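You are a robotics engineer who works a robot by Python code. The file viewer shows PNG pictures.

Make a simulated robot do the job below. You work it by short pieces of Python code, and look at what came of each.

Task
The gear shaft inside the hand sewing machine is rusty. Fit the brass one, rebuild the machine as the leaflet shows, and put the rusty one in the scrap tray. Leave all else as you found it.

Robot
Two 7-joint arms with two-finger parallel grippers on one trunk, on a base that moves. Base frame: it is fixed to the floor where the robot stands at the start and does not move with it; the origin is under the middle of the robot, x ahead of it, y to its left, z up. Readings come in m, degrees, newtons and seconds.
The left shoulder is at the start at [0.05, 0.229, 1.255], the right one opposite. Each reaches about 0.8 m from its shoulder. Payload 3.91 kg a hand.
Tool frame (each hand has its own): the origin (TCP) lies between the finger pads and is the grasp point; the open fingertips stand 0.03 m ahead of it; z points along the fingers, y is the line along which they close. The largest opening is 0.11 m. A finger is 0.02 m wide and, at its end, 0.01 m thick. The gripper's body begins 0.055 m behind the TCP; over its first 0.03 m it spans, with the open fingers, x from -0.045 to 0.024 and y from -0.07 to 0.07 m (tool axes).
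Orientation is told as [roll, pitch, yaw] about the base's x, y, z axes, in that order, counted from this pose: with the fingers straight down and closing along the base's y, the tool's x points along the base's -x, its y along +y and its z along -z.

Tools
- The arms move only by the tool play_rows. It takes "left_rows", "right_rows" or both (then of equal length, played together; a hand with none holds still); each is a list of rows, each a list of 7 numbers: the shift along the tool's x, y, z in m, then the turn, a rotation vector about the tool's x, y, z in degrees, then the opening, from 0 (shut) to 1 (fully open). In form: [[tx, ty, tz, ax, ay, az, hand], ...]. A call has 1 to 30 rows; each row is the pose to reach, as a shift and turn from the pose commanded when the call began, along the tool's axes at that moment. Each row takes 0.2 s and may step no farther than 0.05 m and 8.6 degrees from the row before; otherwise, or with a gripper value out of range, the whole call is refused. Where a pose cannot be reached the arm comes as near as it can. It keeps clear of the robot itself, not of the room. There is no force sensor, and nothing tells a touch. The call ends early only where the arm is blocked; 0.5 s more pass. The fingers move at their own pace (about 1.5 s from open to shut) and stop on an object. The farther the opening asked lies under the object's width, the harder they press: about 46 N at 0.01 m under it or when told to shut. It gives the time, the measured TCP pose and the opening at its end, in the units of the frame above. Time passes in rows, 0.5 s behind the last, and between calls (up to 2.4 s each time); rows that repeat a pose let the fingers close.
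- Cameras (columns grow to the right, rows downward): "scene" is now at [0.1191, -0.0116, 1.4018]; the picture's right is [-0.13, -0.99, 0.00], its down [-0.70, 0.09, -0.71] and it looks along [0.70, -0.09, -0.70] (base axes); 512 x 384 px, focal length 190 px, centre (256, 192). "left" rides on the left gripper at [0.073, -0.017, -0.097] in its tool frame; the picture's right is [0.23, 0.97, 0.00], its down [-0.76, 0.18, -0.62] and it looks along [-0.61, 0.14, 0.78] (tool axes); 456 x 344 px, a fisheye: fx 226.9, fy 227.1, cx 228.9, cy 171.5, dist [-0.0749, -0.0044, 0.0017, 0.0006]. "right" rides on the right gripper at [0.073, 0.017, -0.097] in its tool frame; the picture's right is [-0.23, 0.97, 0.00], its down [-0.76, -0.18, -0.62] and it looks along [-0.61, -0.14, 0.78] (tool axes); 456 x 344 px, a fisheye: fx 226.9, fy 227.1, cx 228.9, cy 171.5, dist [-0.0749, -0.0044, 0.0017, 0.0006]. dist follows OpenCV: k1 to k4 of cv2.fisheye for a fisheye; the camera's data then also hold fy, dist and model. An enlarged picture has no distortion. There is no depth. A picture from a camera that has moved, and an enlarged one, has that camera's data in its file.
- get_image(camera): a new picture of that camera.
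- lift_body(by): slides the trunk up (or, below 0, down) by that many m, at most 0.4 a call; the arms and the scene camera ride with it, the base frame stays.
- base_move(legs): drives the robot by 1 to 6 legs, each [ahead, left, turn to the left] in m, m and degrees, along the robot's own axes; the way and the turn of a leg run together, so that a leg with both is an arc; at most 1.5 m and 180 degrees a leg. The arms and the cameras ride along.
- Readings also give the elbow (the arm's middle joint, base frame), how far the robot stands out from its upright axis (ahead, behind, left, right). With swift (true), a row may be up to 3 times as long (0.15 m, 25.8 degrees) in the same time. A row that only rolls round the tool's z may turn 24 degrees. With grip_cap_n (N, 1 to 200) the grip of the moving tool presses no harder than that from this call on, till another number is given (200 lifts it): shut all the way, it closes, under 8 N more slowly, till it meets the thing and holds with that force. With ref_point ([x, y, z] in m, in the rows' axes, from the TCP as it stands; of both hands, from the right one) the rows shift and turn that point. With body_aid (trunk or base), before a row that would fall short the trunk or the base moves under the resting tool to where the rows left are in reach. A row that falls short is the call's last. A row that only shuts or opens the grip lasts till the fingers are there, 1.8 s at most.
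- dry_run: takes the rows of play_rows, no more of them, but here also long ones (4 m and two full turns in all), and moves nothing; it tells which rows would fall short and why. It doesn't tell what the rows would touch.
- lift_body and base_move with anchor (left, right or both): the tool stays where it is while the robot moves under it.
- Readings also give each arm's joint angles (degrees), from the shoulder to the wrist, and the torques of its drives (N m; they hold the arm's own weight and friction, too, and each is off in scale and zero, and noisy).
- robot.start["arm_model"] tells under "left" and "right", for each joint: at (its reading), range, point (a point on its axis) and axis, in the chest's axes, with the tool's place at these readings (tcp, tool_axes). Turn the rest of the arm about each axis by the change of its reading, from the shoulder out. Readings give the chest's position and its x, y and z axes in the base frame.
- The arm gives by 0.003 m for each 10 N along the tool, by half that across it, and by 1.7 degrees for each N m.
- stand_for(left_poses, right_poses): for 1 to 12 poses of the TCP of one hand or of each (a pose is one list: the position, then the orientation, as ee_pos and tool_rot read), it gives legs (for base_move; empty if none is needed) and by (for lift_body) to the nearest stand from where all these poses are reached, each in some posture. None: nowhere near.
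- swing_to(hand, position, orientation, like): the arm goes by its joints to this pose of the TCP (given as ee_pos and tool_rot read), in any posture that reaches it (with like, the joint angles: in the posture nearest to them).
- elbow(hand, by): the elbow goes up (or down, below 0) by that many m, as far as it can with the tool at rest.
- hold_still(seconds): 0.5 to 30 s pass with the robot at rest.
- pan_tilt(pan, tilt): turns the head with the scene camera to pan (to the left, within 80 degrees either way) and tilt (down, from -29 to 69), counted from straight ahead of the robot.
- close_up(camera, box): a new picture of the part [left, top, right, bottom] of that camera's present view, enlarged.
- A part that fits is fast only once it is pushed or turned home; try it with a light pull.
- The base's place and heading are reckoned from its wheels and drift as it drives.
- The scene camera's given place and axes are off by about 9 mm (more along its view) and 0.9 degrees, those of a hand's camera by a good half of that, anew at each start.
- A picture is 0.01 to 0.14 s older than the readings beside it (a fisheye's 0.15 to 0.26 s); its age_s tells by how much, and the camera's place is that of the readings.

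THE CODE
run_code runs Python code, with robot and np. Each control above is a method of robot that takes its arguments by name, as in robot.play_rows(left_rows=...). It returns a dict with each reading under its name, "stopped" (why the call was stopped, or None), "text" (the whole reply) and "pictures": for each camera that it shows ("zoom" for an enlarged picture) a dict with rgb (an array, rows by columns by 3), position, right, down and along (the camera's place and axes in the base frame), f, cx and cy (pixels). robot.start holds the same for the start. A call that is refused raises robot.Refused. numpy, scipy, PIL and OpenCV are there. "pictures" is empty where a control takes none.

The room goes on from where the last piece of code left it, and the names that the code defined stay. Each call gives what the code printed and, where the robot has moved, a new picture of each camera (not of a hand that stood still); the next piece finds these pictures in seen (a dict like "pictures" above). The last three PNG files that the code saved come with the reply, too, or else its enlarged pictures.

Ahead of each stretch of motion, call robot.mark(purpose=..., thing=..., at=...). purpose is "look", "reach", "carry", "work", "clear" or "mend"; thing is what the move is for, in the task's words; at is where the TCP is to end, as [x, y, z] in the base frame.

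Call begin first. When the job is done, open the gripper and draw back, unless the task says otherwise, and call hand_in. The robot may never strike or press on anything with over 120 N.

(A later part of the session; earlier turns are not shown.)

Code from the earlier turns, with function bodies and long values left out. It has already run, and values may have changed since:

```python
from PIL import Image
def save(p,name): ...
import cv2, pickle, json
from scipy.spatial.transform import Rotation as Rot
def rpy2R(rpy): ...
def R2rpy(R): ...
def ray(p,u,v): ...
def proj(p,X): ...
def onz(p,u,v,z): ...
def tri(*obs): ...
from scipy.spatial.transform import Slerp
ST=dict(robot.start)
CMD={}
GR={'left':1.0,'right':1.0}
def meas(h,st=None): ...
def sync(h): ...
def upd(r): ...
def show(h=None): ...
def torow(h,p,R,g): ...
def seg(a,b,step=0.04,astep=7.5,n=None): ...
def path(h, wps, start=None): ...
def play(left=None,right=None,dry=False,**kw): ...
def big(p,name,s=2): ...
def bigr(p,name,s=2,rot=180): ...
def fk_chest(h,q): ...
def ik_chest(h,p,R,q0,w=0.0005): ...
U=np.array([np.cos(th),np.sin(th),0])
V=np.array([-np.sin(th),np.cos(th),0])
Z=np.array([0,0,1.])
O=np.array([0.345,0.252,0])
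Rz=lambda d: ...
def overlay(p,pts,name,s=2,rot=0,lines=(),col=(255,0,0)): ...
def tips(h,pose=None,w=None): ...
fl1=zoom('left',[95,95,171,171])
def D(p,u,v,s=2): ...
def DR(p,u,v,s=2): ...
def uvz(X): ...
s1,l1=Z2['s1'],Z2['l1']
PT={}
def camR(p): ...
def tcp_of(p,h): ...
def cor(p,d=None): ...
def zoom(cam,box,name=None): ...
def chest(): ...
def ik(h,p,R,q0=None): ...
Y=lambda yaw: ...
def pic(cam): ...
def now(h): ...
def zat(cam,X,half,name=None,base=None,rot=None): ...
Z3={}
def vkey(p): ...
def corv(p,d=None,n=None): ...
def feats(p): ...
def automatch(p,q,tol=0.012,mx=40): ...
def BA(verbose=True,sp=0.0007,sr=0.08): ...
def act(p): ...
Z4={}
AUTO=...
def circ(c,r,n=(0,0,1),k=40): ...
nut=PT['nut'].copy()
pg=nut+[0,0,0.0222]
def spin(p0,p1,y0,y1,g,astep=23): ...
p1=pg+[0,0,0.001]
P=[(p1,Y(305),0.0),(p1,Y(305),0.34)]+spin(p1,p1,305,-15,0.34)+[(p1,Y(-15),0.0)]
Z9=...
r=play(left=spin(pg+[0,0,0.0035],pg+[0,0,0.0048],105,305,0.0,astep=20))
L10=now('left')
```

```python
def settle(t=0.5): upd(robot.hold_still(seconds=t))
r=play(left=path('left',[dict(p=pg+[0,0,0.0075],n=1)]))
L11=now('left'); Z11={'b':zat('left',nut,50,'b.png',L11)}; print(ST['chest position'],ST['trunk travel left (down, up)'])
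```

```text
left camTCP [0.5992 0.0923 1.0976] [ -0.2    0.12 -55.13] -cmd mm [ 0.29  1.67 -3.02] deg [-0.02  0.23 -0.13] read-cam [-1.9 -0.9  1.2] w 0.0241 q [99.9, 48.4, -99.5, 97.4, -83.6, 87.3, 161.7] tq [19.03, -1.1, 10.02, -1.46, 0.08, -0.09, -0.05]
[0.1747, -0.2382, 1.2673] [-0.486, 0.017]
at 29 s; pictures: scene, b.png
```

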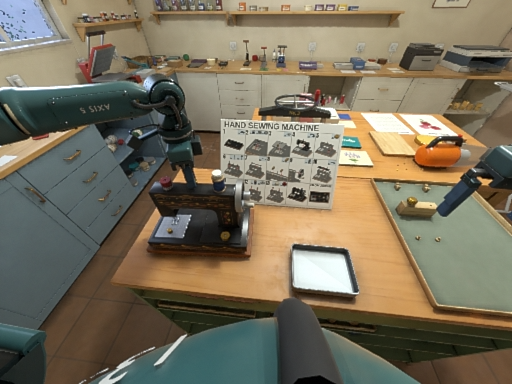

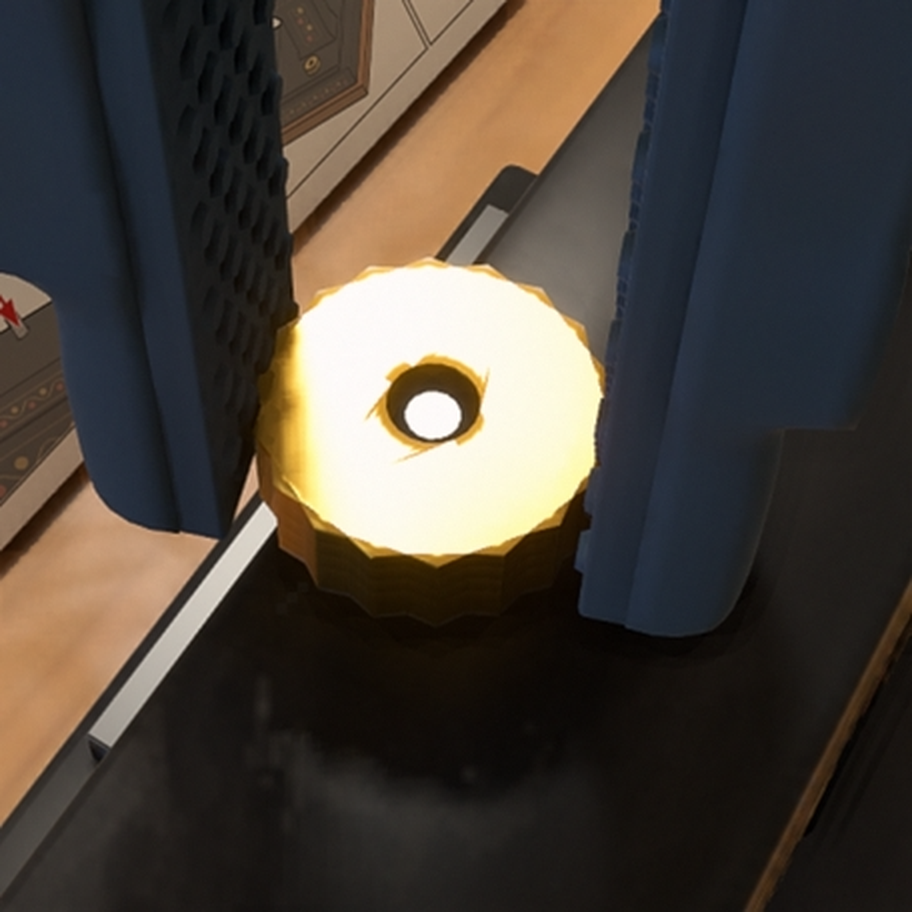

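```python
p1=pg+[0,0,0.002]
robot.mark(purpose='work',thing='thumb nut of the top cover',at=list(map(float,pg+[0,0,0.006])))
P=[(p1,Y(305),0.0),(p1,Y(305),0.34)]+spin(p1,p1,305,-15,0.34)+[(p1,Y(-15),0.0)]
r=play(left=P); print(ST['left_gripper_width'],ST['left_joint angles'],ST['left_joint torques'])
if not r['stopped']:
    r=play(left=spin(p1+[0,0,0.001],pg+[0,0,0.0055],-15,125,0.0,astep=20)); settle()
    L12=now('left'); Z12={'b':zat('left',nut,50,'b.png',L12)}
```

```text
0.0241 [95.1, 48.7, -92.5, 97.2, -86.3, 90.8, -158.4] [13.31, 0.54, 5.79, -0.42, 0.01, 0.04, -0.01]
left camTCP [0.5989 0.0927 1.099 ] [ -0.04   0.02 125.11] -cmd mm [-0.05  2.05  0.36] deg [ 0.01 -0.04  0.11] read-cam [ 0.1 -0.3  0.3] w 0.0238 q [98.6, 48.6, -96.6, 97.5, -84.5, 89.0, -18.1] tq [16.94, -0.22, 8.47, -1.87, -0.39, -0.02, -0.06]
at 36 s; pictures: scene, left, b.png
```

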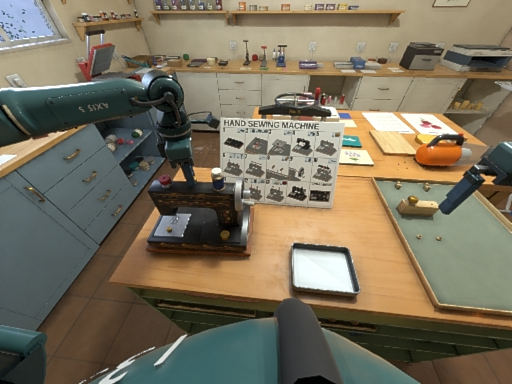

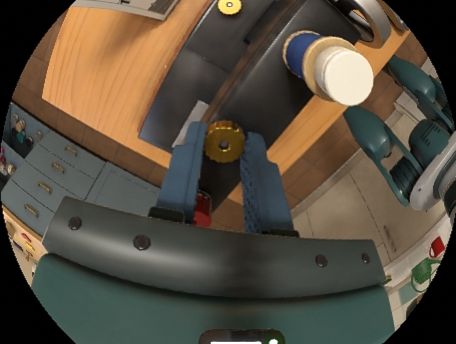

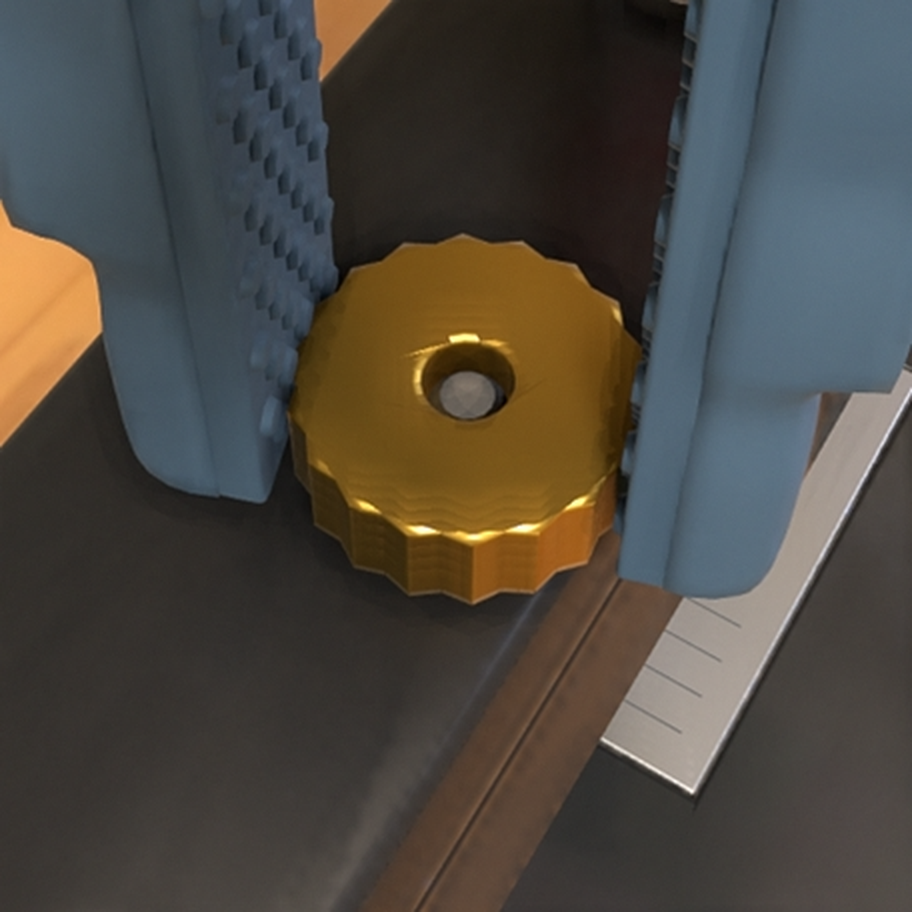

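```python
r=play(left=spin(pg+[0,0,0.0055],pg+[0,0,0.007],125,305,0.0,astep=20)); settle()
L13=now('left'); Z13={'b':zat('left',nut,50,'b.png',L13)}
```

```text
left camTCP [0.5988 0.0908 1.0984] [ -0.25  -0.23 -55.03] -cmd mm [-0.07  0.14 -1.7 ] deg [-0.33  0.08 -0.03] read-cam [ 0.1 -0.1  0.9] w 0.0238 q [102.6, 48.2, -102.0, 97.4, -81.8, 86.3, 161.3] tq [18.07, -0.02, 9.68, -2.36, -0.47, -0.09, -0.03]
at 39 s; pictures: scene, left, b.png
```

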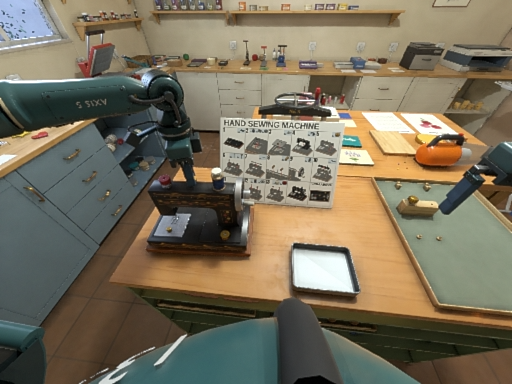

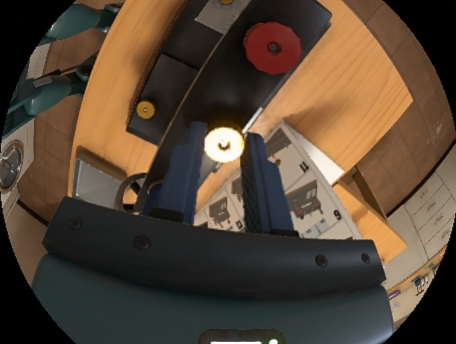

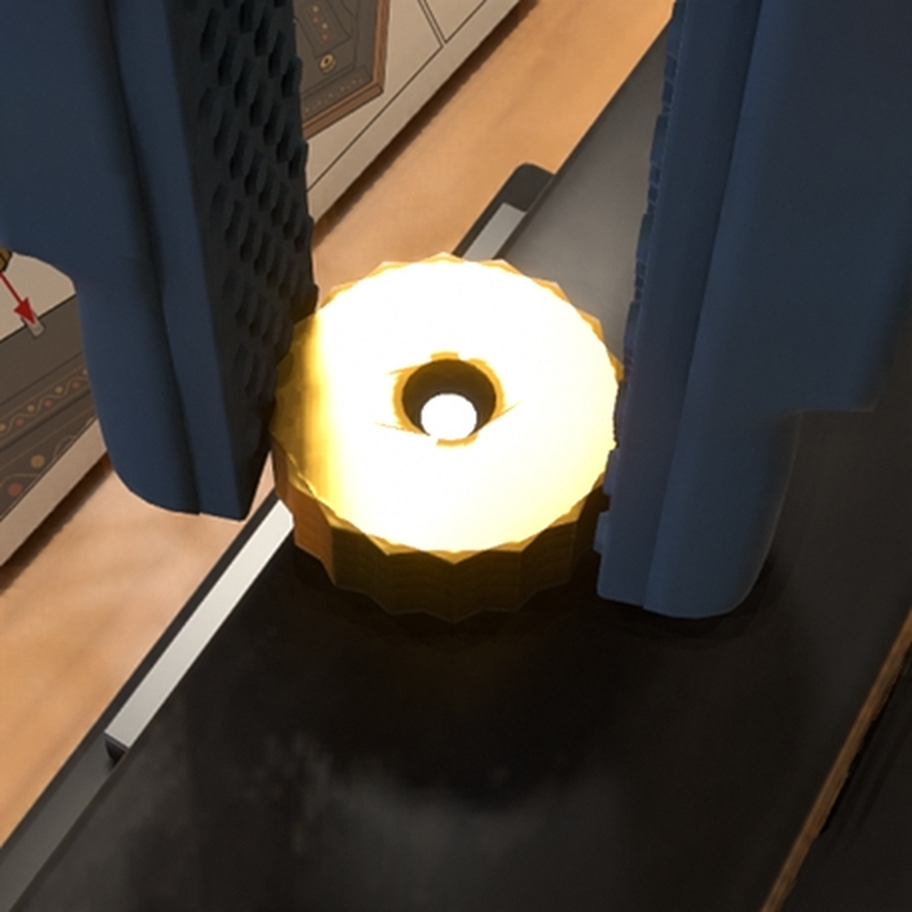

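```python
p1=pg+[0,0,0.003]
robot.mark(purpose='work',thing='thumb nut of the top cover',at=list(map(float,pg+[0,0,0.007])))
P=[(p1,Y(305),0.0),(p1,Y(305),0.34)]+spin(p1,p1,305,-15,0.34)+[(p1,Y(-15),0.0)]
r=play(left=P); print(ST['left_gripper_width'],ST['left_joint angles'],ST['left_joint torques'])
if not r['stopped']:
    r=play(left=spin(p1+[0,0,0.001],pg+[0,0,0.0068],-15,145,0.0,astep=20)); settle()
    L14=now('left'); Z14={'b':zat('left',nut,50,'b.png',L14)}
```

```text
0.0245 [95.1, 48.7, -92.6, 97.2, -86.4, 90.8, -157.9] [12.98, -0.04, 5.7, -0.65, -0.17, 0.11, -0.06]
left camTCP [0.5984 0.0915 1.0987] [  0.12  -0.13 145.5 ] -cmd mm [-0.53  0.87 -1.22] deg [-0.02  0.17  0.5 ] read-cam [-0.3  0.3  1. ] w 0.024 q [99.1, 48.3, -97.1, 97.2, -83.9, 89.3, 2.2] tq [16.81, -0.58, 8.76, -1.53, -0.36, -0.65, 0.0]
at 46 s; pictures: scene, left, b.png
```

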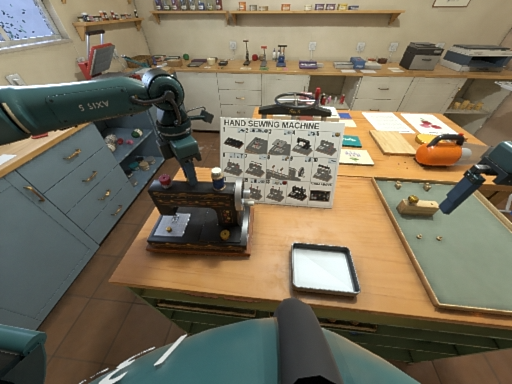

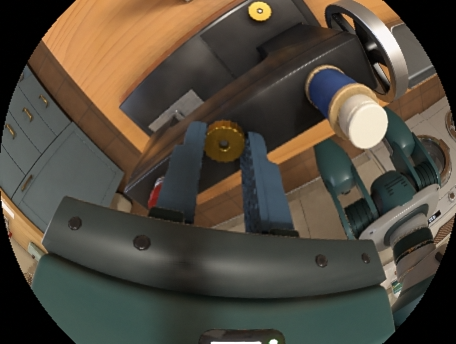

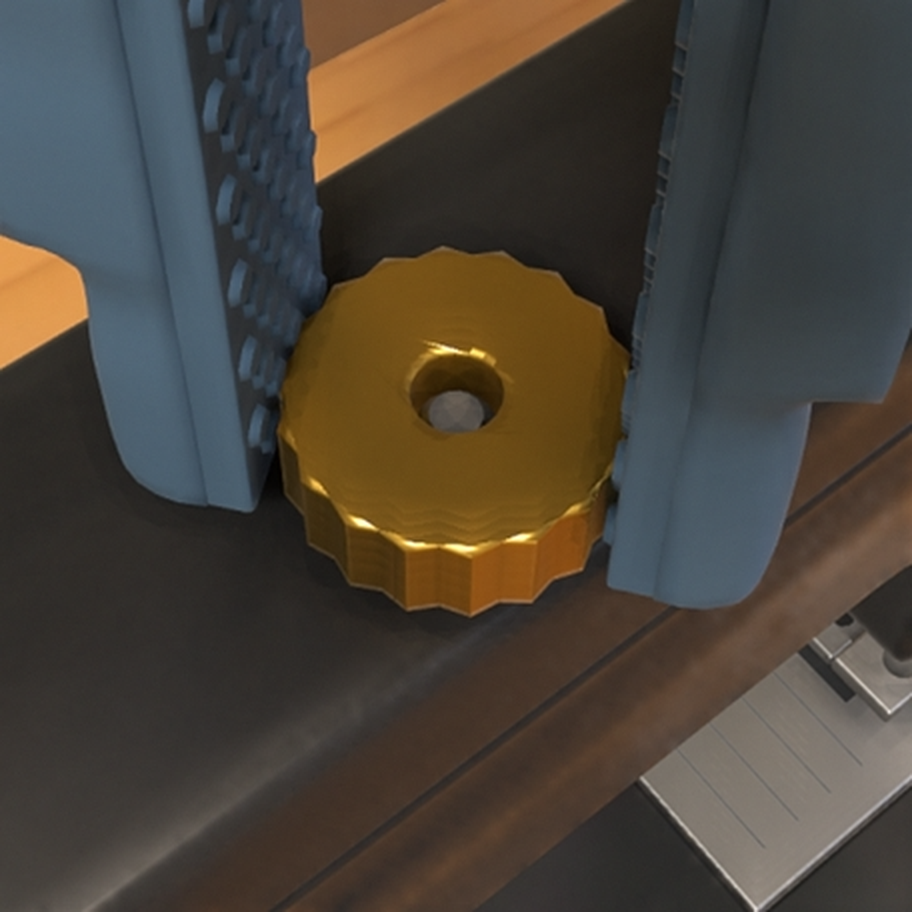

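```python
r=play(left=spin(pg+[0,0,0.0068],pg+[0,0,0.0078],145,305,0.0,astep=20)); settle()
L15=now('left'); Z15={'b':zat('left',nut,50,'b.png',L15),'s':zat('scene',nut+[0,0,0.01],43,'c.png')}
```

```text
left camTCP [0.5992 0.0917 1.1002] [ -0.25  -0.16 -55.12] -cmd mm [ 0.29  1.04 -0.68] deg [-0.28  0.11 -0.12] read-cam [-0.6 -1.   1.3] w 0.024 q [102.5, 48.2, -101.4, 97.3, -81.8, 86.8, 161.3] tq [16.72, -0.03, 8.53, -1.89, -0.31, 0.03, -0.08]
at 48 s; pictures: scene, left, b.png, c.png
```

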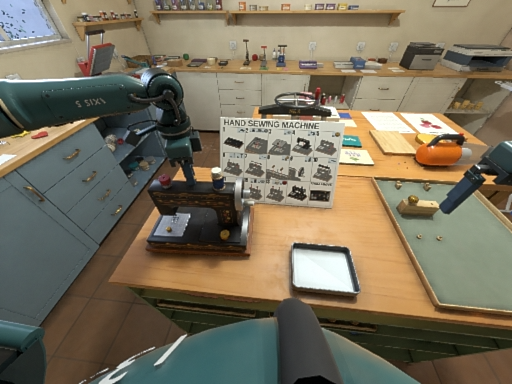

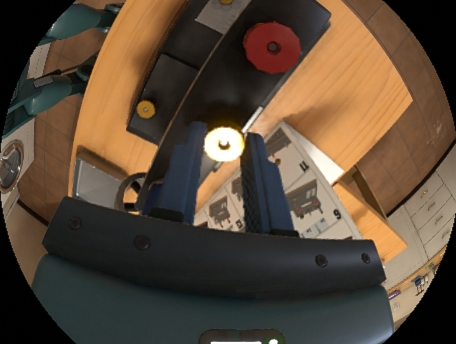

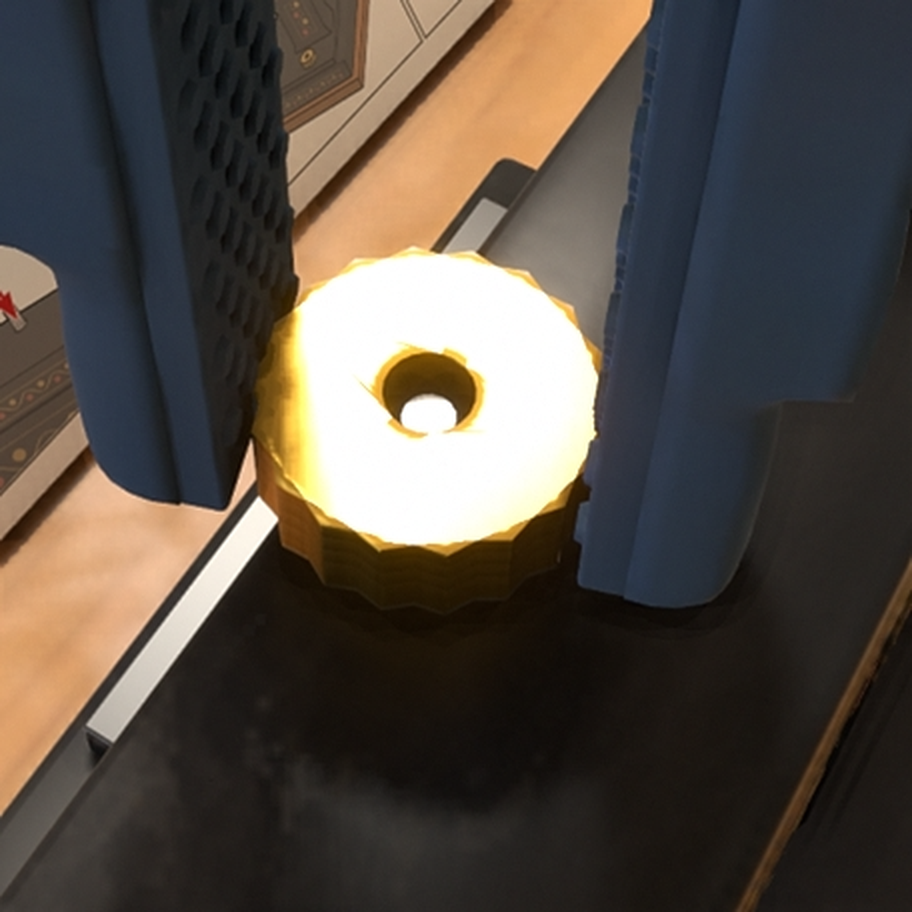

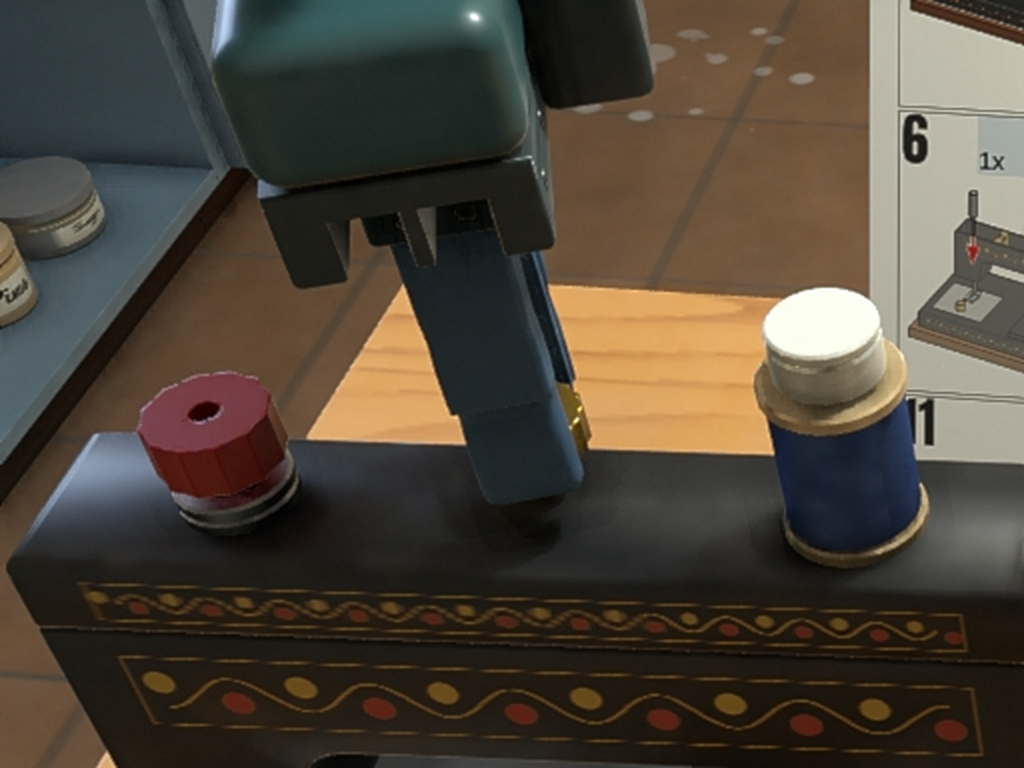

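```python
def unpass(z0,z1):
    p1=pg+[0,0,z0]
    robot.mark(purpose='work',thing='thumb nut of the top cover',at=list(map(float,pg+[0,0,z1])))
    P=[(p1,Y(305),0.0),(p1,Y(305),0.34)]+spin(p1,p1,305,-15,0.34)+[(p1,Y(-15),0.0)]
    r=play(left=P); print(ST['left_gripper_width'],ST['left_joint torques'])
    if not r['stopped']:
        r=play(left=spin(p1+[0,0,0.0015],pg+[0,0,z1],-15,305,0.0,astep=20)); settle()
unpass(0.004,0.0095)
L16=now('left'); Z16={'b':zat('left',nut,50,'b.png',L16)}
```

```text
0.0243 [14.32, -0.97, 6.48, -0.57, 0.27, -0.31, 0.07]
left camTCP [0.5978 0.091  1.1043] [  0.19  -0.08 -55.03] -cmd mm [-1.1   0.37  1.65] deg [ 0.04 -0.2  -0.03] read-cam [0.3 0.9 1.4] w 0.0242 q [103.8, 48.1, -101.9, 97.3, -81.2, 87.1, 161.4] tq [12.87, -0.76, 5.61, -1.07, -0.07, 0.13, -0.04]
at 57 s; pictures: scene, left, b.png
```

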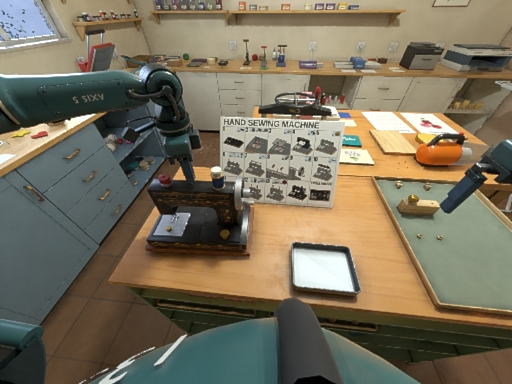

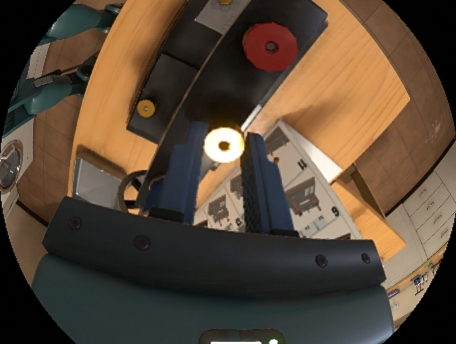

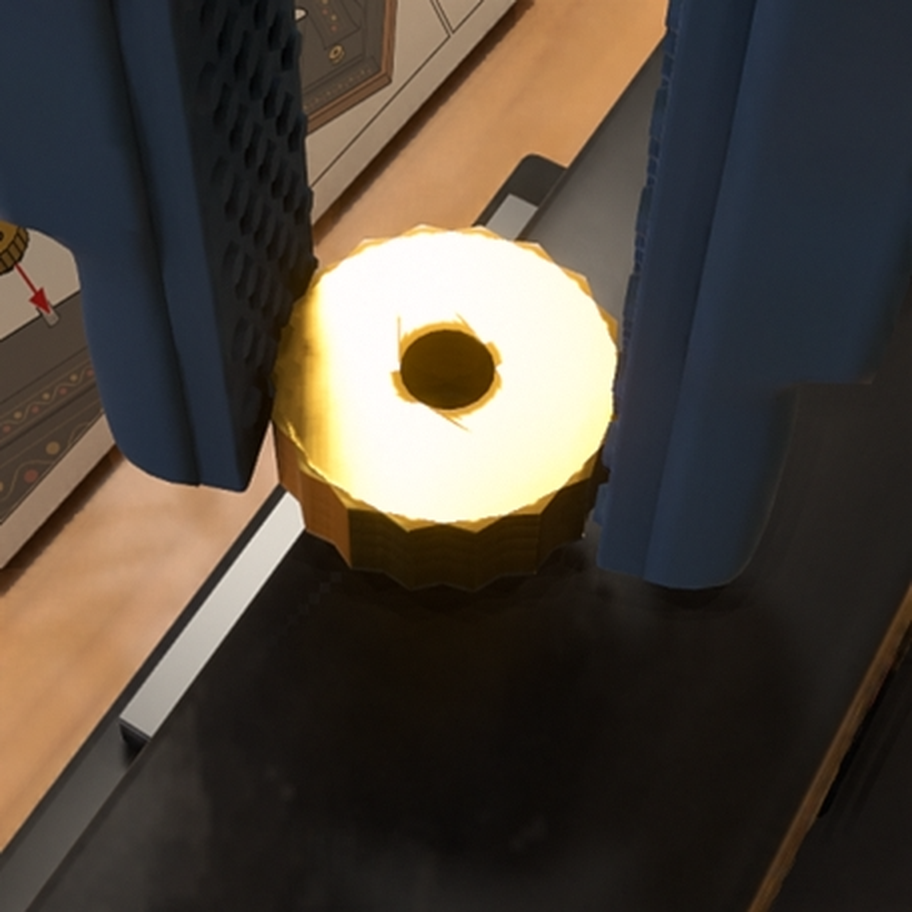

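```python
sc=zoom('scene',[100,190,380,400-16]); big(sc,'a.png')
sc2=zoom('scene',[230,200,380,312]); big(sc2,'b.png')
t=act(L16); o,d=ray(corv(Z16['b']),*DR(Z16['b'],448,369)[1:])
for zt_ in (0.021,0.022,0.023,0.024):
    oo=t[1].T@(o-t[0]); dd=t[1].T@d; print(oo+dd*(zt_-oo[2])/dd[2])
```

```text
[ 0.0018 -0.0003  0.021 ]
[ 0.0011 -0.0002  0.022 ]
[ 0.0005 -0.0001  0.023 ]
[-0.0001  0.      0.024 ]
at 57 s; pictures: a.png, b.png
```

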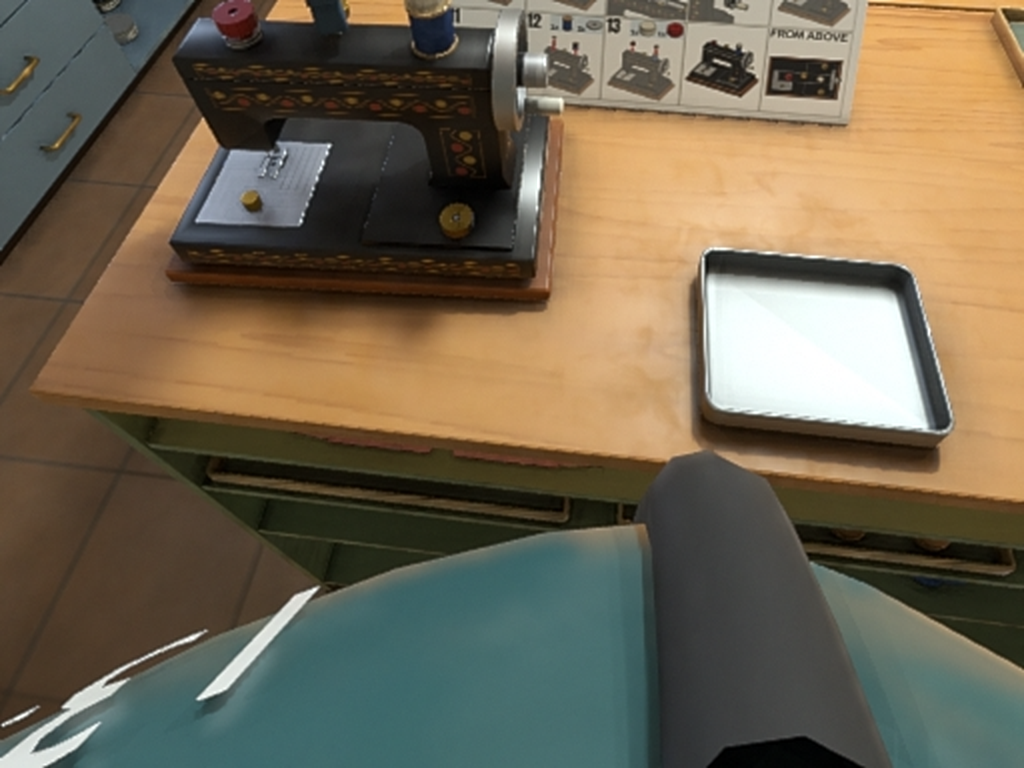

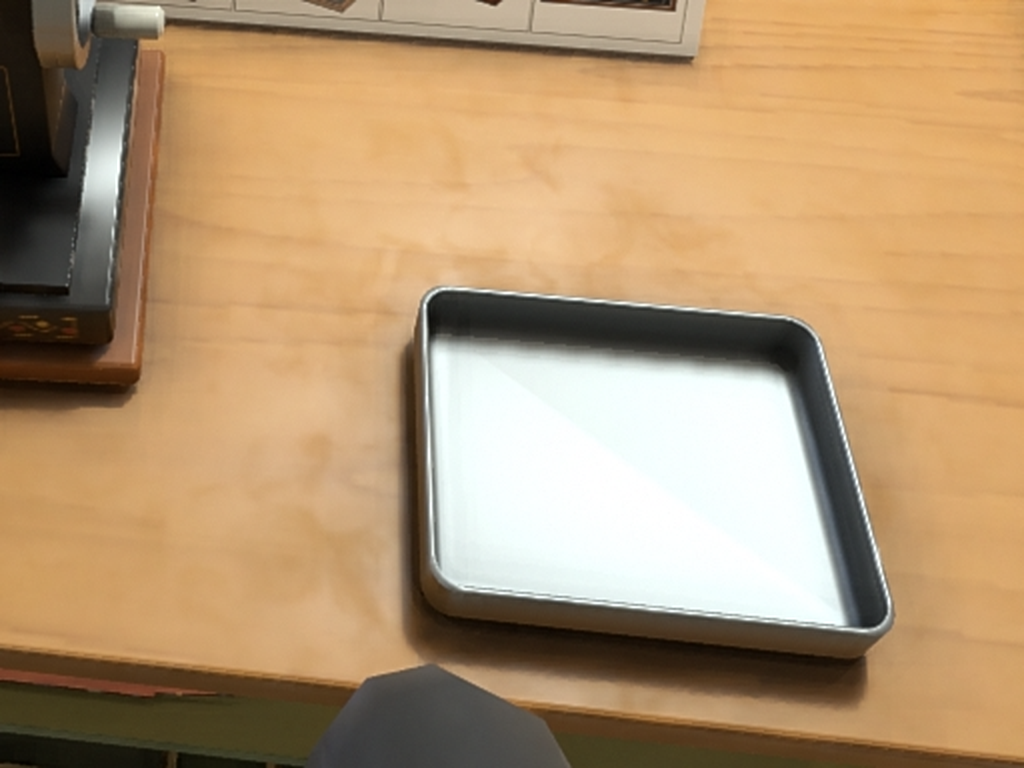

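```python
XA=np.array([tri(*[(corv(p),u,v) for p,u,v in o])[0] for o in AUTO])
low=XA[XA[:,2]<0.885]; print(np.round(np.array([uvz(x) for x in low]),3))
def onp(o,z): return onz(corv(o[0]),o[1],o[2],z)
for nm,o,z in [('tblFL',D(sc,30,388),0.866),('tblF2',D(sc,1020,503),0.866),('woodFL',D(sc,168,280),0.866),('woodFR',D(sc,547,303),0.866),('leafR',D(sc,848,124),0.866),('leafM',D(sc,565,107),0.866),('trayBL',D(sc2,425,288),0.888),('trayFL',D(sc2,428,585),0.888),('trayFR',D(sc2,893,635),0.888),('trayBR',D(sc2,815,318),0.888)]:
    X=onp(o,z); print(nm,X,uvz(X))
print(tri(*[(corv(p),u,v) for p,u,v in [D(s1,893,768),DR(l1,776,780)]]))
print(tri(*[(corv(p),u,v) for p,u,v in [DR(Z3['a'],433,322),DR(Z3['b'],388,148),D(Z3['f'],511,325)]]))
for p,q in [(l1,Z4['a']),(l1,Z3['a']),(sc,l1),(sc,Z4['a']),(sc,Z3['a'])]:
    m=automatch(p,q,tol=0.002,mx=500); X=np.array([tri(*[(corv(p),u,v) for p,u,v in o])[0] for o in m]); print(np.round(np.array([uvz(x) for x in X if x[2]<0.88]),4))
```

```text
[[ 0.083 -0.274  0.858]
 [ 0.083 -0.274  0.858]
 [ 0.093 -0.08   0.865]
 [ 0.345 -0.474  0.873]
 [ 0.447 -0.553  0.856]
 [ 0.341 -0.545  0.883]
 [ 0.341 -0.545  0.883]
 [ 0.337 -0.464  0.877]
 [ 0.478 -0.047  0.865]
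 [ 0.463 -0.019  0.866]
 [ 0.227 -0.904  0.864]
 [ 0.462 -0.946  0.878]
 [ 0.471 -1.043  0.881]
 [ 0.229 -0.909  0.869]
 [ 0.471 -1.045  0.882]
 [ 0.229 -0.913  0.868]
 [ 0.486 -0.933  0.885]
 [ 0.331 -0.298  0.873]
 [ 0.327 -0.298  0.882]
 [ 0.552  0.051  0.79 ]
 [ 0.283  0.011  0.849]
 [ 0.524 -0.202  0.809]
 [ 0.081 -0.277  0.845]
 [ 0.481 -0.011  0.87 ]]
tblFL [0.3498 0.2482 0.866 ] [ 0.0038 -0.0048  0.866 ]
tblF2 [ 0.5111 -0.436   0.866 ] [ 0.0021 -0.7078  0.866 ]
woodFL [0.454  0.2144 0.866 ] [ 0.0974 -0.0619  0.866 ]
woodFR [ 0.5391 -0.0904  0.866 ] [ 0.1095 -0.378   0.866 ]
leafR [ 0.8166 -0.3074  0.866 ] [ 0.3291 -0.6535  0.866 ]
leafM [ 0.7451 -0.0318  0.866 ] [ 0.3235 -0.3688  0.866 ]
trayBL [ 0.6157 -0.1996  0.888 ] [ 0.1587 -0.5021  0.888 ]
trayFL [ 0.4929 -0.2261  0.888 ] [ 0.0331 -0.4994  0.888 ]
trayFR [ 0.5315 -0.3885  0.888 ] [ 0.033  -0.6662  0.888 ]
trayBR [ 0.6568 -0.3616  0.888 ] [ 0.1611 -0.6691  0.888 ]
(array([ 0.5411, -0.0902,  0.8721]), [array([-0.1,  0.1]), array([-0.1,  0.1])])
(array([0.5225, 0.0931, 1.2751]), [array([-0.6, -0. ]), array([1.6, 0.1]), array([ 0.7, -0. ])])
[[ 0.4881 -0.0421  0.8546]
 [ 0.0828 -0.2742  0.8565]]
[[ 0.0828 -0.2745  0.8575]
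 [ 0.0828 -0.2745  0.8575]
 [ 0.5055 -0.0045  0.8557]
 [ 0.0934 -0.0805  0.865 ]]
[[ 0.0995 -0.36    0.8541]]
[]
[[ 0.3274 -0.6472  0.8597]]
at 57 s; pictures: none, as the robot has not moved
```

```python
def projN(p,X):
    d=X-np.array(p['position']); c=d@np.array([p['right'],p['down'],p['along']]).T
    if p.get('model')=='fisheye':
        r=np.hypot(c[...,0],c[...,1]); t=np.arctan2(r,c[...,2]); k=p['dist']; td=t*(1+k[0]*t**2+k[1]*t**4+k[2]*t**6+k[3]*t**8)
        return p['cx']+p['f']*td*c[...,0]/r,p['cy']+p['fy']*td*c[...,1]/r
    return p['cx']+p['f']*c[...,0]/c[...,2],p['cy']+p['f']*c[...,1]/c[...,2]
def ortho(p,c,ax,ay,w,h,res):
    xs=(np.arange(int(w/res))+0.5)*res-w/2; ys=(np.arange(int(h/res))+0.5)*res-h/2
    X=np.array(c)+xs[None,:,None]*np.array(ax)+ys[:,None,None]*np.array(ay)
    u,v=projN(p,X); return cv2.remap(np.asarray(p['rgb']).astype(np.uint8),u.astype(np.float32),v.astype(np.float32),cv2.INTER_CUBIC)
def W(u,v,z): return O+u*U+v*V+z*Z
def hp(im,s=6):
    g=im.astype(np.float32).mean(2); g=cv2.GaussianBlur(g,(0,0),1.2)-cv2.GaussianBlur(g,(0,0),s); return (g-g.mean())/g.std()
zs=np.arange(0.85,0.875,0.001)
for (p,q,cu,cv,w,h) in [(l1,Z4['a'],0.045,-0.22,0.16,0.05),(l1,Z3['a'],0.045,-0.22,0.16,0.05),(l1,Z4['a'],0.44,-0.1,0.1,0.06),(sc,Z4['a'],0.045,-0.22,0.16,0.05),(sc,l1,0.045,-0.22,0.16,0.05),(sc2,Z4['a'],0.06,-0.43,0.06,0.06),(sc,fl1,0.25,-0.5,0.08,0.08),(s1,Z4['a'],0.48,-0.1,0.1,0.05)]:
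    c=[(hp(ortho(corv(p),W(cu,cv,z),-V,-U,w,h,0.0005))*hp(ortho(corv(q),W(cu,cv,z),-V,-U,w,h,0.0005))).mean() for z in zs]
    print(round(zs[np.argmax(c)],3),round(max(c),2))
```

```text
0.858 0.01
0.857 0.02
0.874 0.23
0.859 0.13
0.863 0.14
0.875 0.08
0.863 0.2
0.87 0.35
at 57 s; pictures: none, as the robot has not moved
```

```python
Z16['e']=zoom('left',[300,0,440,140]); bigr(Z16['e'],'a.png')
ims=[]
for z in (0.856,0.860,0.864,0.868):
    row=[ortho(corv(p),W(0.08,0.0,z),-V,-U,0.04,0.03,0.0002) for p in (sc,Z3['a'],Z4['a'],l1)]+[ortho(corv(p),W(0.47,0.0,z),-V,-U,0.04,0.03,0.0002) for p in (s1,Z4['a'],Z16['e'])]
    e=[]
    for im in row:
        g=im[...,0].astype(float).mean(0); dg=np.diff(g); e.append(round((np.argmax(dg)+1-100)*0.2,1))
    print(z,e); ims.append(np.hstack(row))
Image.fromarray(np.vstack(ims)).save('b.png')
```

```text
0.856 [np.float64(-4.0), np.float64(-2.4), np.float64(-2.0), np.float64(-19.8), np.float64(-4.2), np.float64(-1.6), np.float64(-3.2)]
0.86 [np.float64(-0.8), np.float64(-0.6), np.float64(0.2), np.float64(-19.8), np.float64(-1.0), np.float64(0.8), np.float64(-1.2)]
0.864 [np.float64(2.4), np.float64(1.4), np.float64(2.6), np.float64(-19.8), np.float64(2.2), np.float64(3.0), np.float64(0.6)]
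0.868 [np.float64(5.4), np.float64(3.4), np.float64(5.0), np.float64(-19.8), np.float64(5.4), np.float64(5.2), np.float64(2.4)]
at 57 s; pictures: a.png, b.png
```

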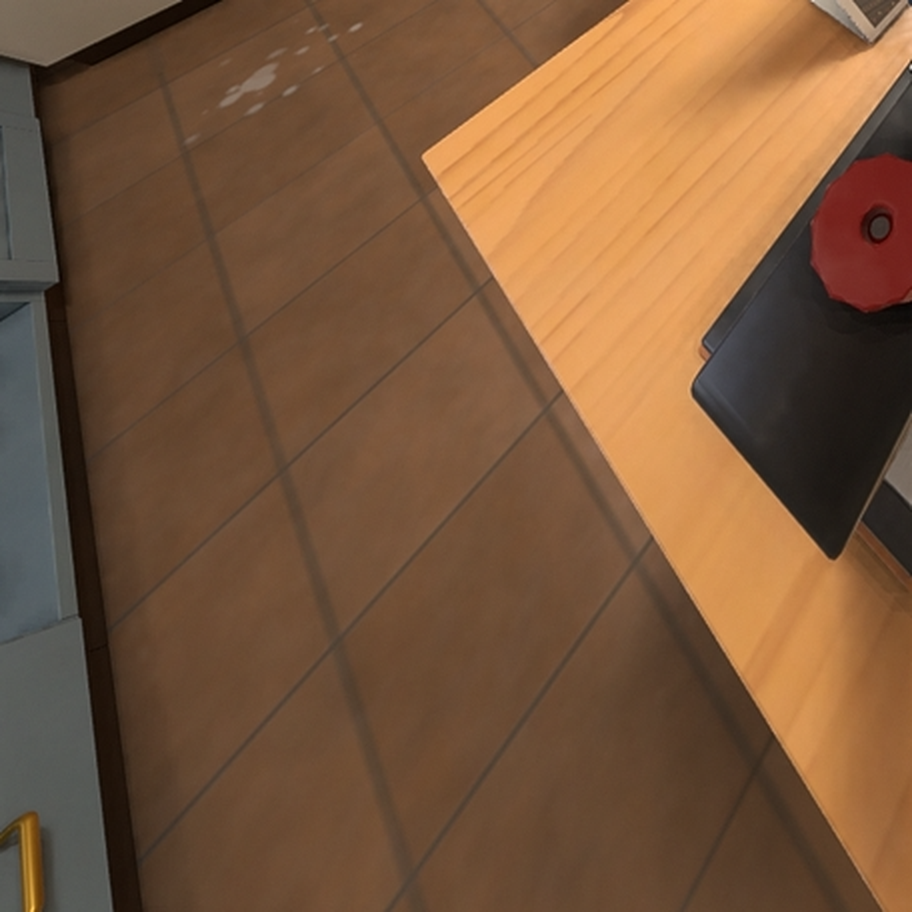

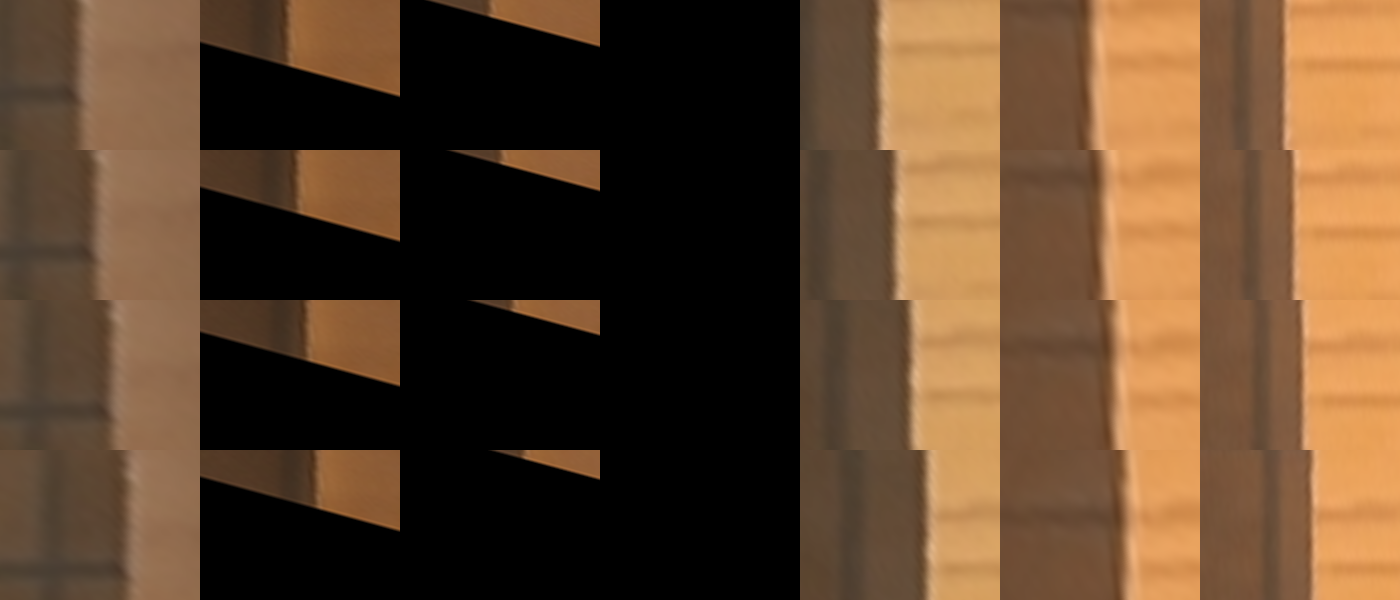

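```python
ZT=0.861
d=PT['cap']-PT['red']; print(np.degrees(np.arctan2(d[0],-d[1])))
d=PT['seamR']-PT['seamL']; print(np.degrees(np.arctan2(d[0],-d[1])))
d=PT['np2']-PT['np1']; print(np.degrees(np.arctan2(d[0],-d[1])))
d=PT['fp2']-PT['fp1']; print(np.degrees(np.arctan2(d[0],-d[1])))
d=PT['np3']-PT['np2']; print(np.degrees(np.arctan2(d[1],d[0])))
for u,v,z in [(0.05,-0.04,0.895),(0.05,-0.12,0.895),(0.05,-0.25,0.895),(0.05,-0.33,0.895),(0.05,-0.44,0.895),(0.2,-0.22,1.07),(0.2,-0.29,1.07),(0.2,-0.15,1.2)]:
    print(u,v,z,ik('left',W(u,v,z),Y(286)))
```

```text
16.416696793095348
16.773146394229595
15.769848907227527
16.049074948070743
16.104423068009805
0.05 -0.04 0.895 (array([  85.6,   84.1, -120.3,  114.3, -106.3,   59. ,  129.1]), np.float64(0.0))
0.05 -0.12 0.895 (array([  84.1,   74. , -120.2,  121. , -112. ,   60.8,  147.5]), np.float64(0.0))
0.05 -0.25 0.895 (array([  73.2,   52.8, -107.9,  123.2, -117. ,   70.5,  171. ]), np.float64(0.0))
0.05 -0.33 0.895 (array([  47.5,   38.1,  -78.4,  118.8, -126.3,   91.6,  171. ]), np.float64(0.0))
0.05 -0.44 0.895 (array([ 109.5,  -10.7, -146. ,  101.3,  -58.1,   30.7,  171. ]), np.float64(22.9))
0.2 -0.22 1.07 (array([ 100.2,   48.5, -103.2,  100. ,  -84.3,   83.4,  144.7]), np.float64(0.0))
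0.2 -0.29 1.07 (array([  99.3,   38.2, -102.1,   98. ,  -83.6,   82.8,  153. ]), np.float64(0.0))
0.2 -0.15 1.2 (array([112.4,  55. , -97. ,  93.6, -76.4, 100.6, 133.4]), np.float64(0.0))
at 57 s; pictures: none, as the robot has not moved
```

```python
from scipy.interpolate import PchipInterpolator
MY=16.3; A=np.array([np.sin(np.radians(MY)),-np.cos(np.radians(MY)),0]); B=np.array([np.cos(np.radians(MY)),np.sin(np.radians(MY)),0])
def flow(h,wps,vmax=0.042,amax=7.8,v0=0.012,v1=0.008,acc=0.012,start=None):
    cur=start or (CMD[h][0],CMD[h][1],GR[h]); K=[cur]
    for w in wps:
        cur=(np.array(w.get('p',cur[0]),float),w.get('R',cur[1]),w.get('g',cur[2])); K.append(cur)
    s=[0]
    for a,b in zip(K,K[1:]): s.append(s[-1]+max(np.linalg.norm(b[0]-a[0]),np.degrees(Rot.from_matrix(a[1].T@b[1]).magnitude())*vmax/amax,1e-4))
    pp=PchipInterpolator(s,np.array([k[0] for k in K])); sl=Slerp(s,Rot.from_matrix([k[1] for k in K])); gg=[k[2] for k in K]
    L=s[-1]
    for n in range(1,200):
        v=np.array([min(vmax,v0+acc*i,v1+acc*(n-1-i)) for i in range(n)])
        if v.sum()>=L:
            t=np.minimum(np.cumsum(v)*L/v.sum(),L); X=np.vstack([K[0][0],pp(t)])
            if np.linalg.norm(np.diff(X,axis=0),axis=1).max()<0.049: break
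    return [(pp(x),sl(x).as_matrix(),float(np.interp(x,s,gg))) for x in t]
YW=283.4
NUTP=W(0.052,-0.05,ZT+0.0335)
p0=CMD['left'][0]
P=flow('left',[dict(p=p0+[0,0,0.018]),dict(p=W(0.13,-0.18,1.135),R=Y(298)),dict(p=W(0.055,-0.075,1.05),R=Y(288)),dict(p=NUTP+[0,0,0.05],R=Y(YW)),dict(p=NUTP+[0,0,0.010])],v0=0.006)
print(len(P)); play(left=P,dry=True)
robot.mark(purpose='carry',thing='thumb nut of the top cover',at=list(map(float,NUTP)))
r=play(left=P); settle()
L17=now('left'); Z17={'b':zat('left',NUTP-[0,0,0.02],60,'b.png',L17),'s':zat('scene',NUTP-[0,0,0.02],43,'c.png'),'t':zat('scene',nut,43,'a.png')}
```

```text
14
every row is in reach
left camTCP [0.4075 0.2142 0.9083] [  0.04   0.04 -76.57] -cmd mm [ 0.35 -1.22  3.76] deg [ 0.05 -0.03  0.03] read-cam [0.1 0.1 0.5] w 0.0242 q [84.1, 83.7, -117.4, 115.7, -106.5, 60.7, 128.3] tq [7.24, 2.08, 4.26, 0.92, -0.04, 0.07, 0.01]
at 61 s; pictures: scene, left, b.png, c.png, a.png
```

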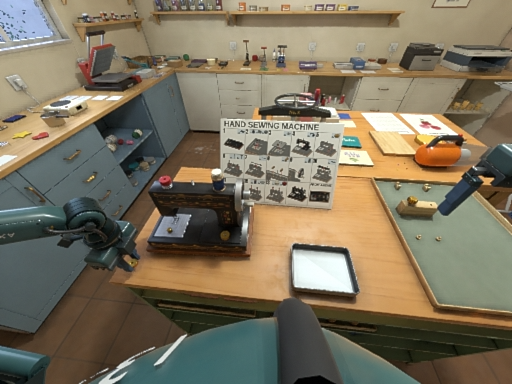

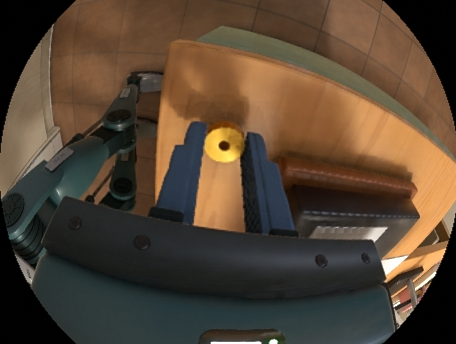

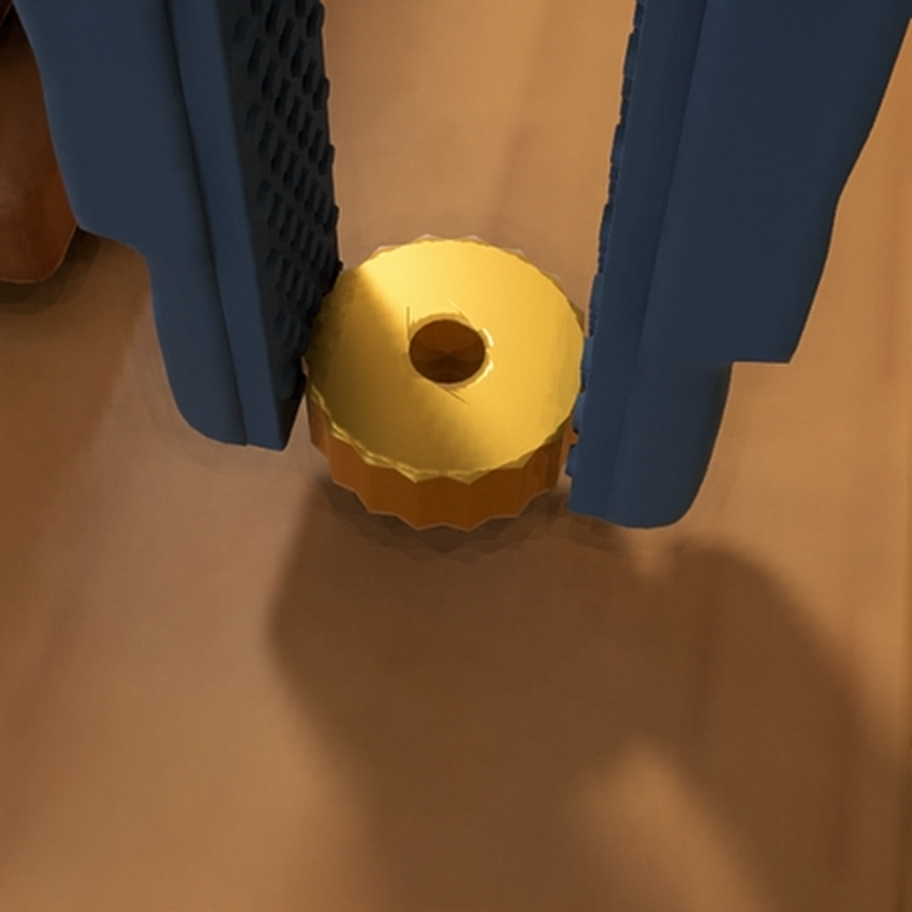

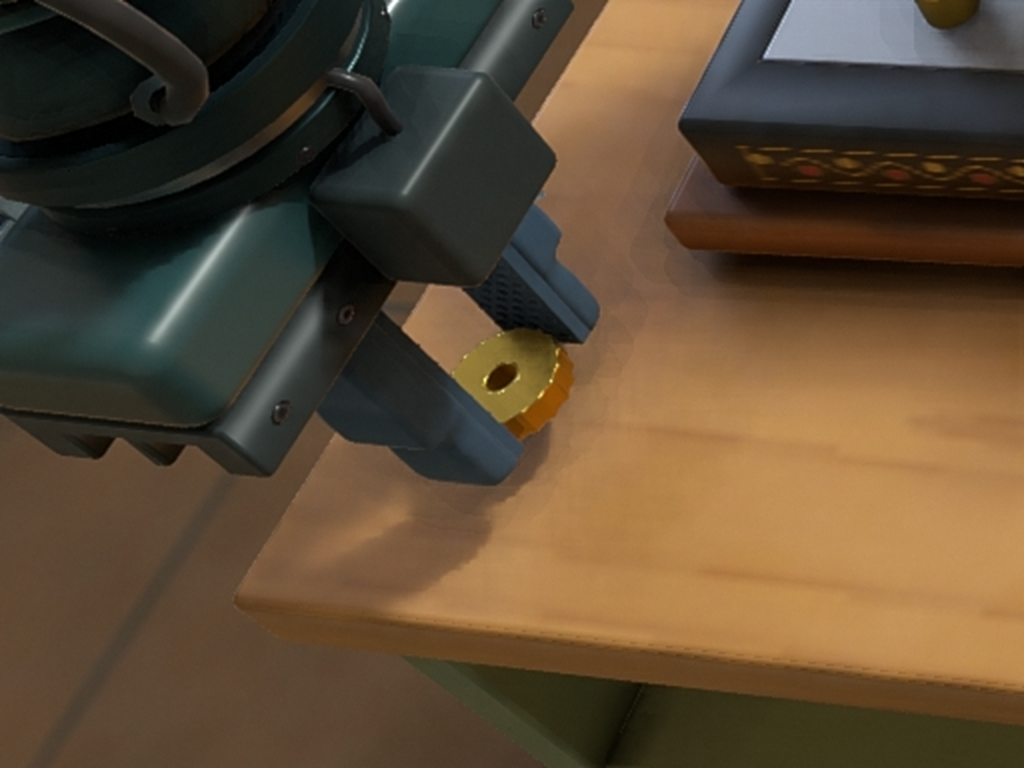

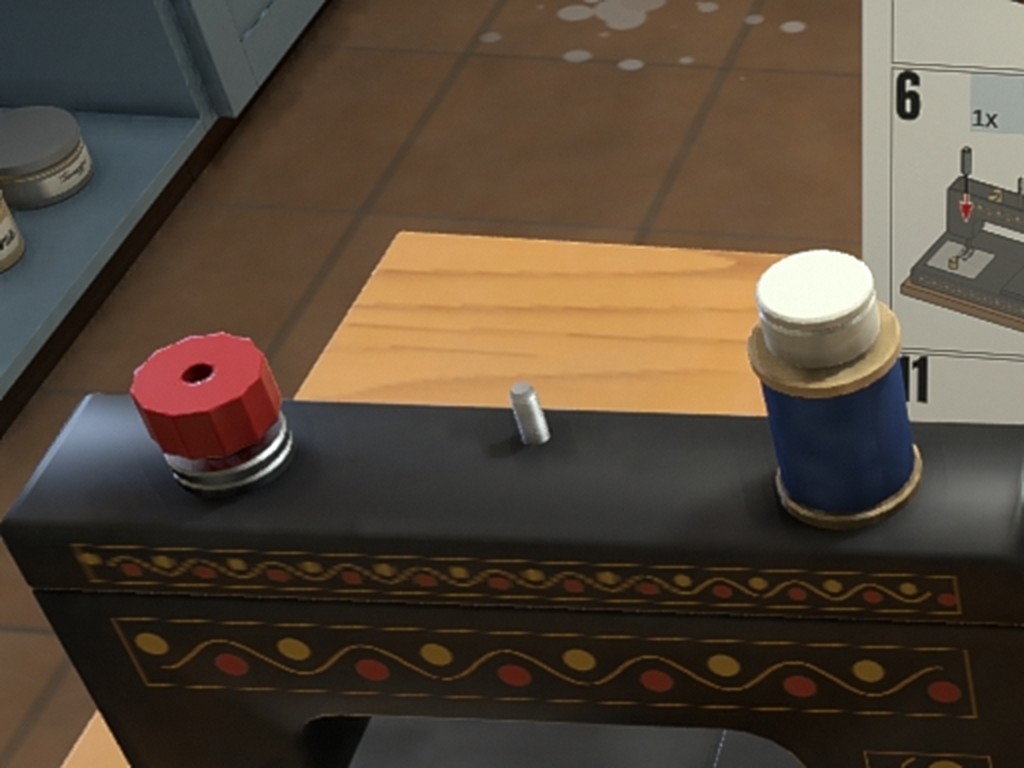

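```python
Z17['c']=zat('left',W(0,0,ZT),40,'a.png',L17)
X,e=tri(*[(corv(p),u,v) for p,u,v in [D(Z17['s'],502,377),DR(Z17['b'],448,351)]]); t=act(L17); print(X,e,t[1].T@(X-t[0]))
o,d=ray(corv(Z17['t']),*D(Z17['t'],523,389)[1:]); k=((nut-o)[:2]@d[:2])/(d[:2]@d[:2]); print('stud top',o+k*d)
o,d=ray(corv(Z17['t']),*D(Z17['t'],535,436)[1:]); k=((nut-o)[:2]@d[:2])/(d[:2]@d[:2]); print('stud base',o+k*d)
overlay(corv(Z17['c']),[onp(D(Z17['s'],234,600),z) for z in (0.855,0.86,0.865)],'a.png',rot=180)
```

```text
[0.4072 0.2142 0.8845] [array([ 0.4, -0.7]), array([-1.7, -0.9])] [ 0.0001 -0.0003  0.0238]
stud top [0.5989 0.0907 1.0706]
stud base [0.5985 0.0911 1.0567]
at 61 s; pictures: a.png
```

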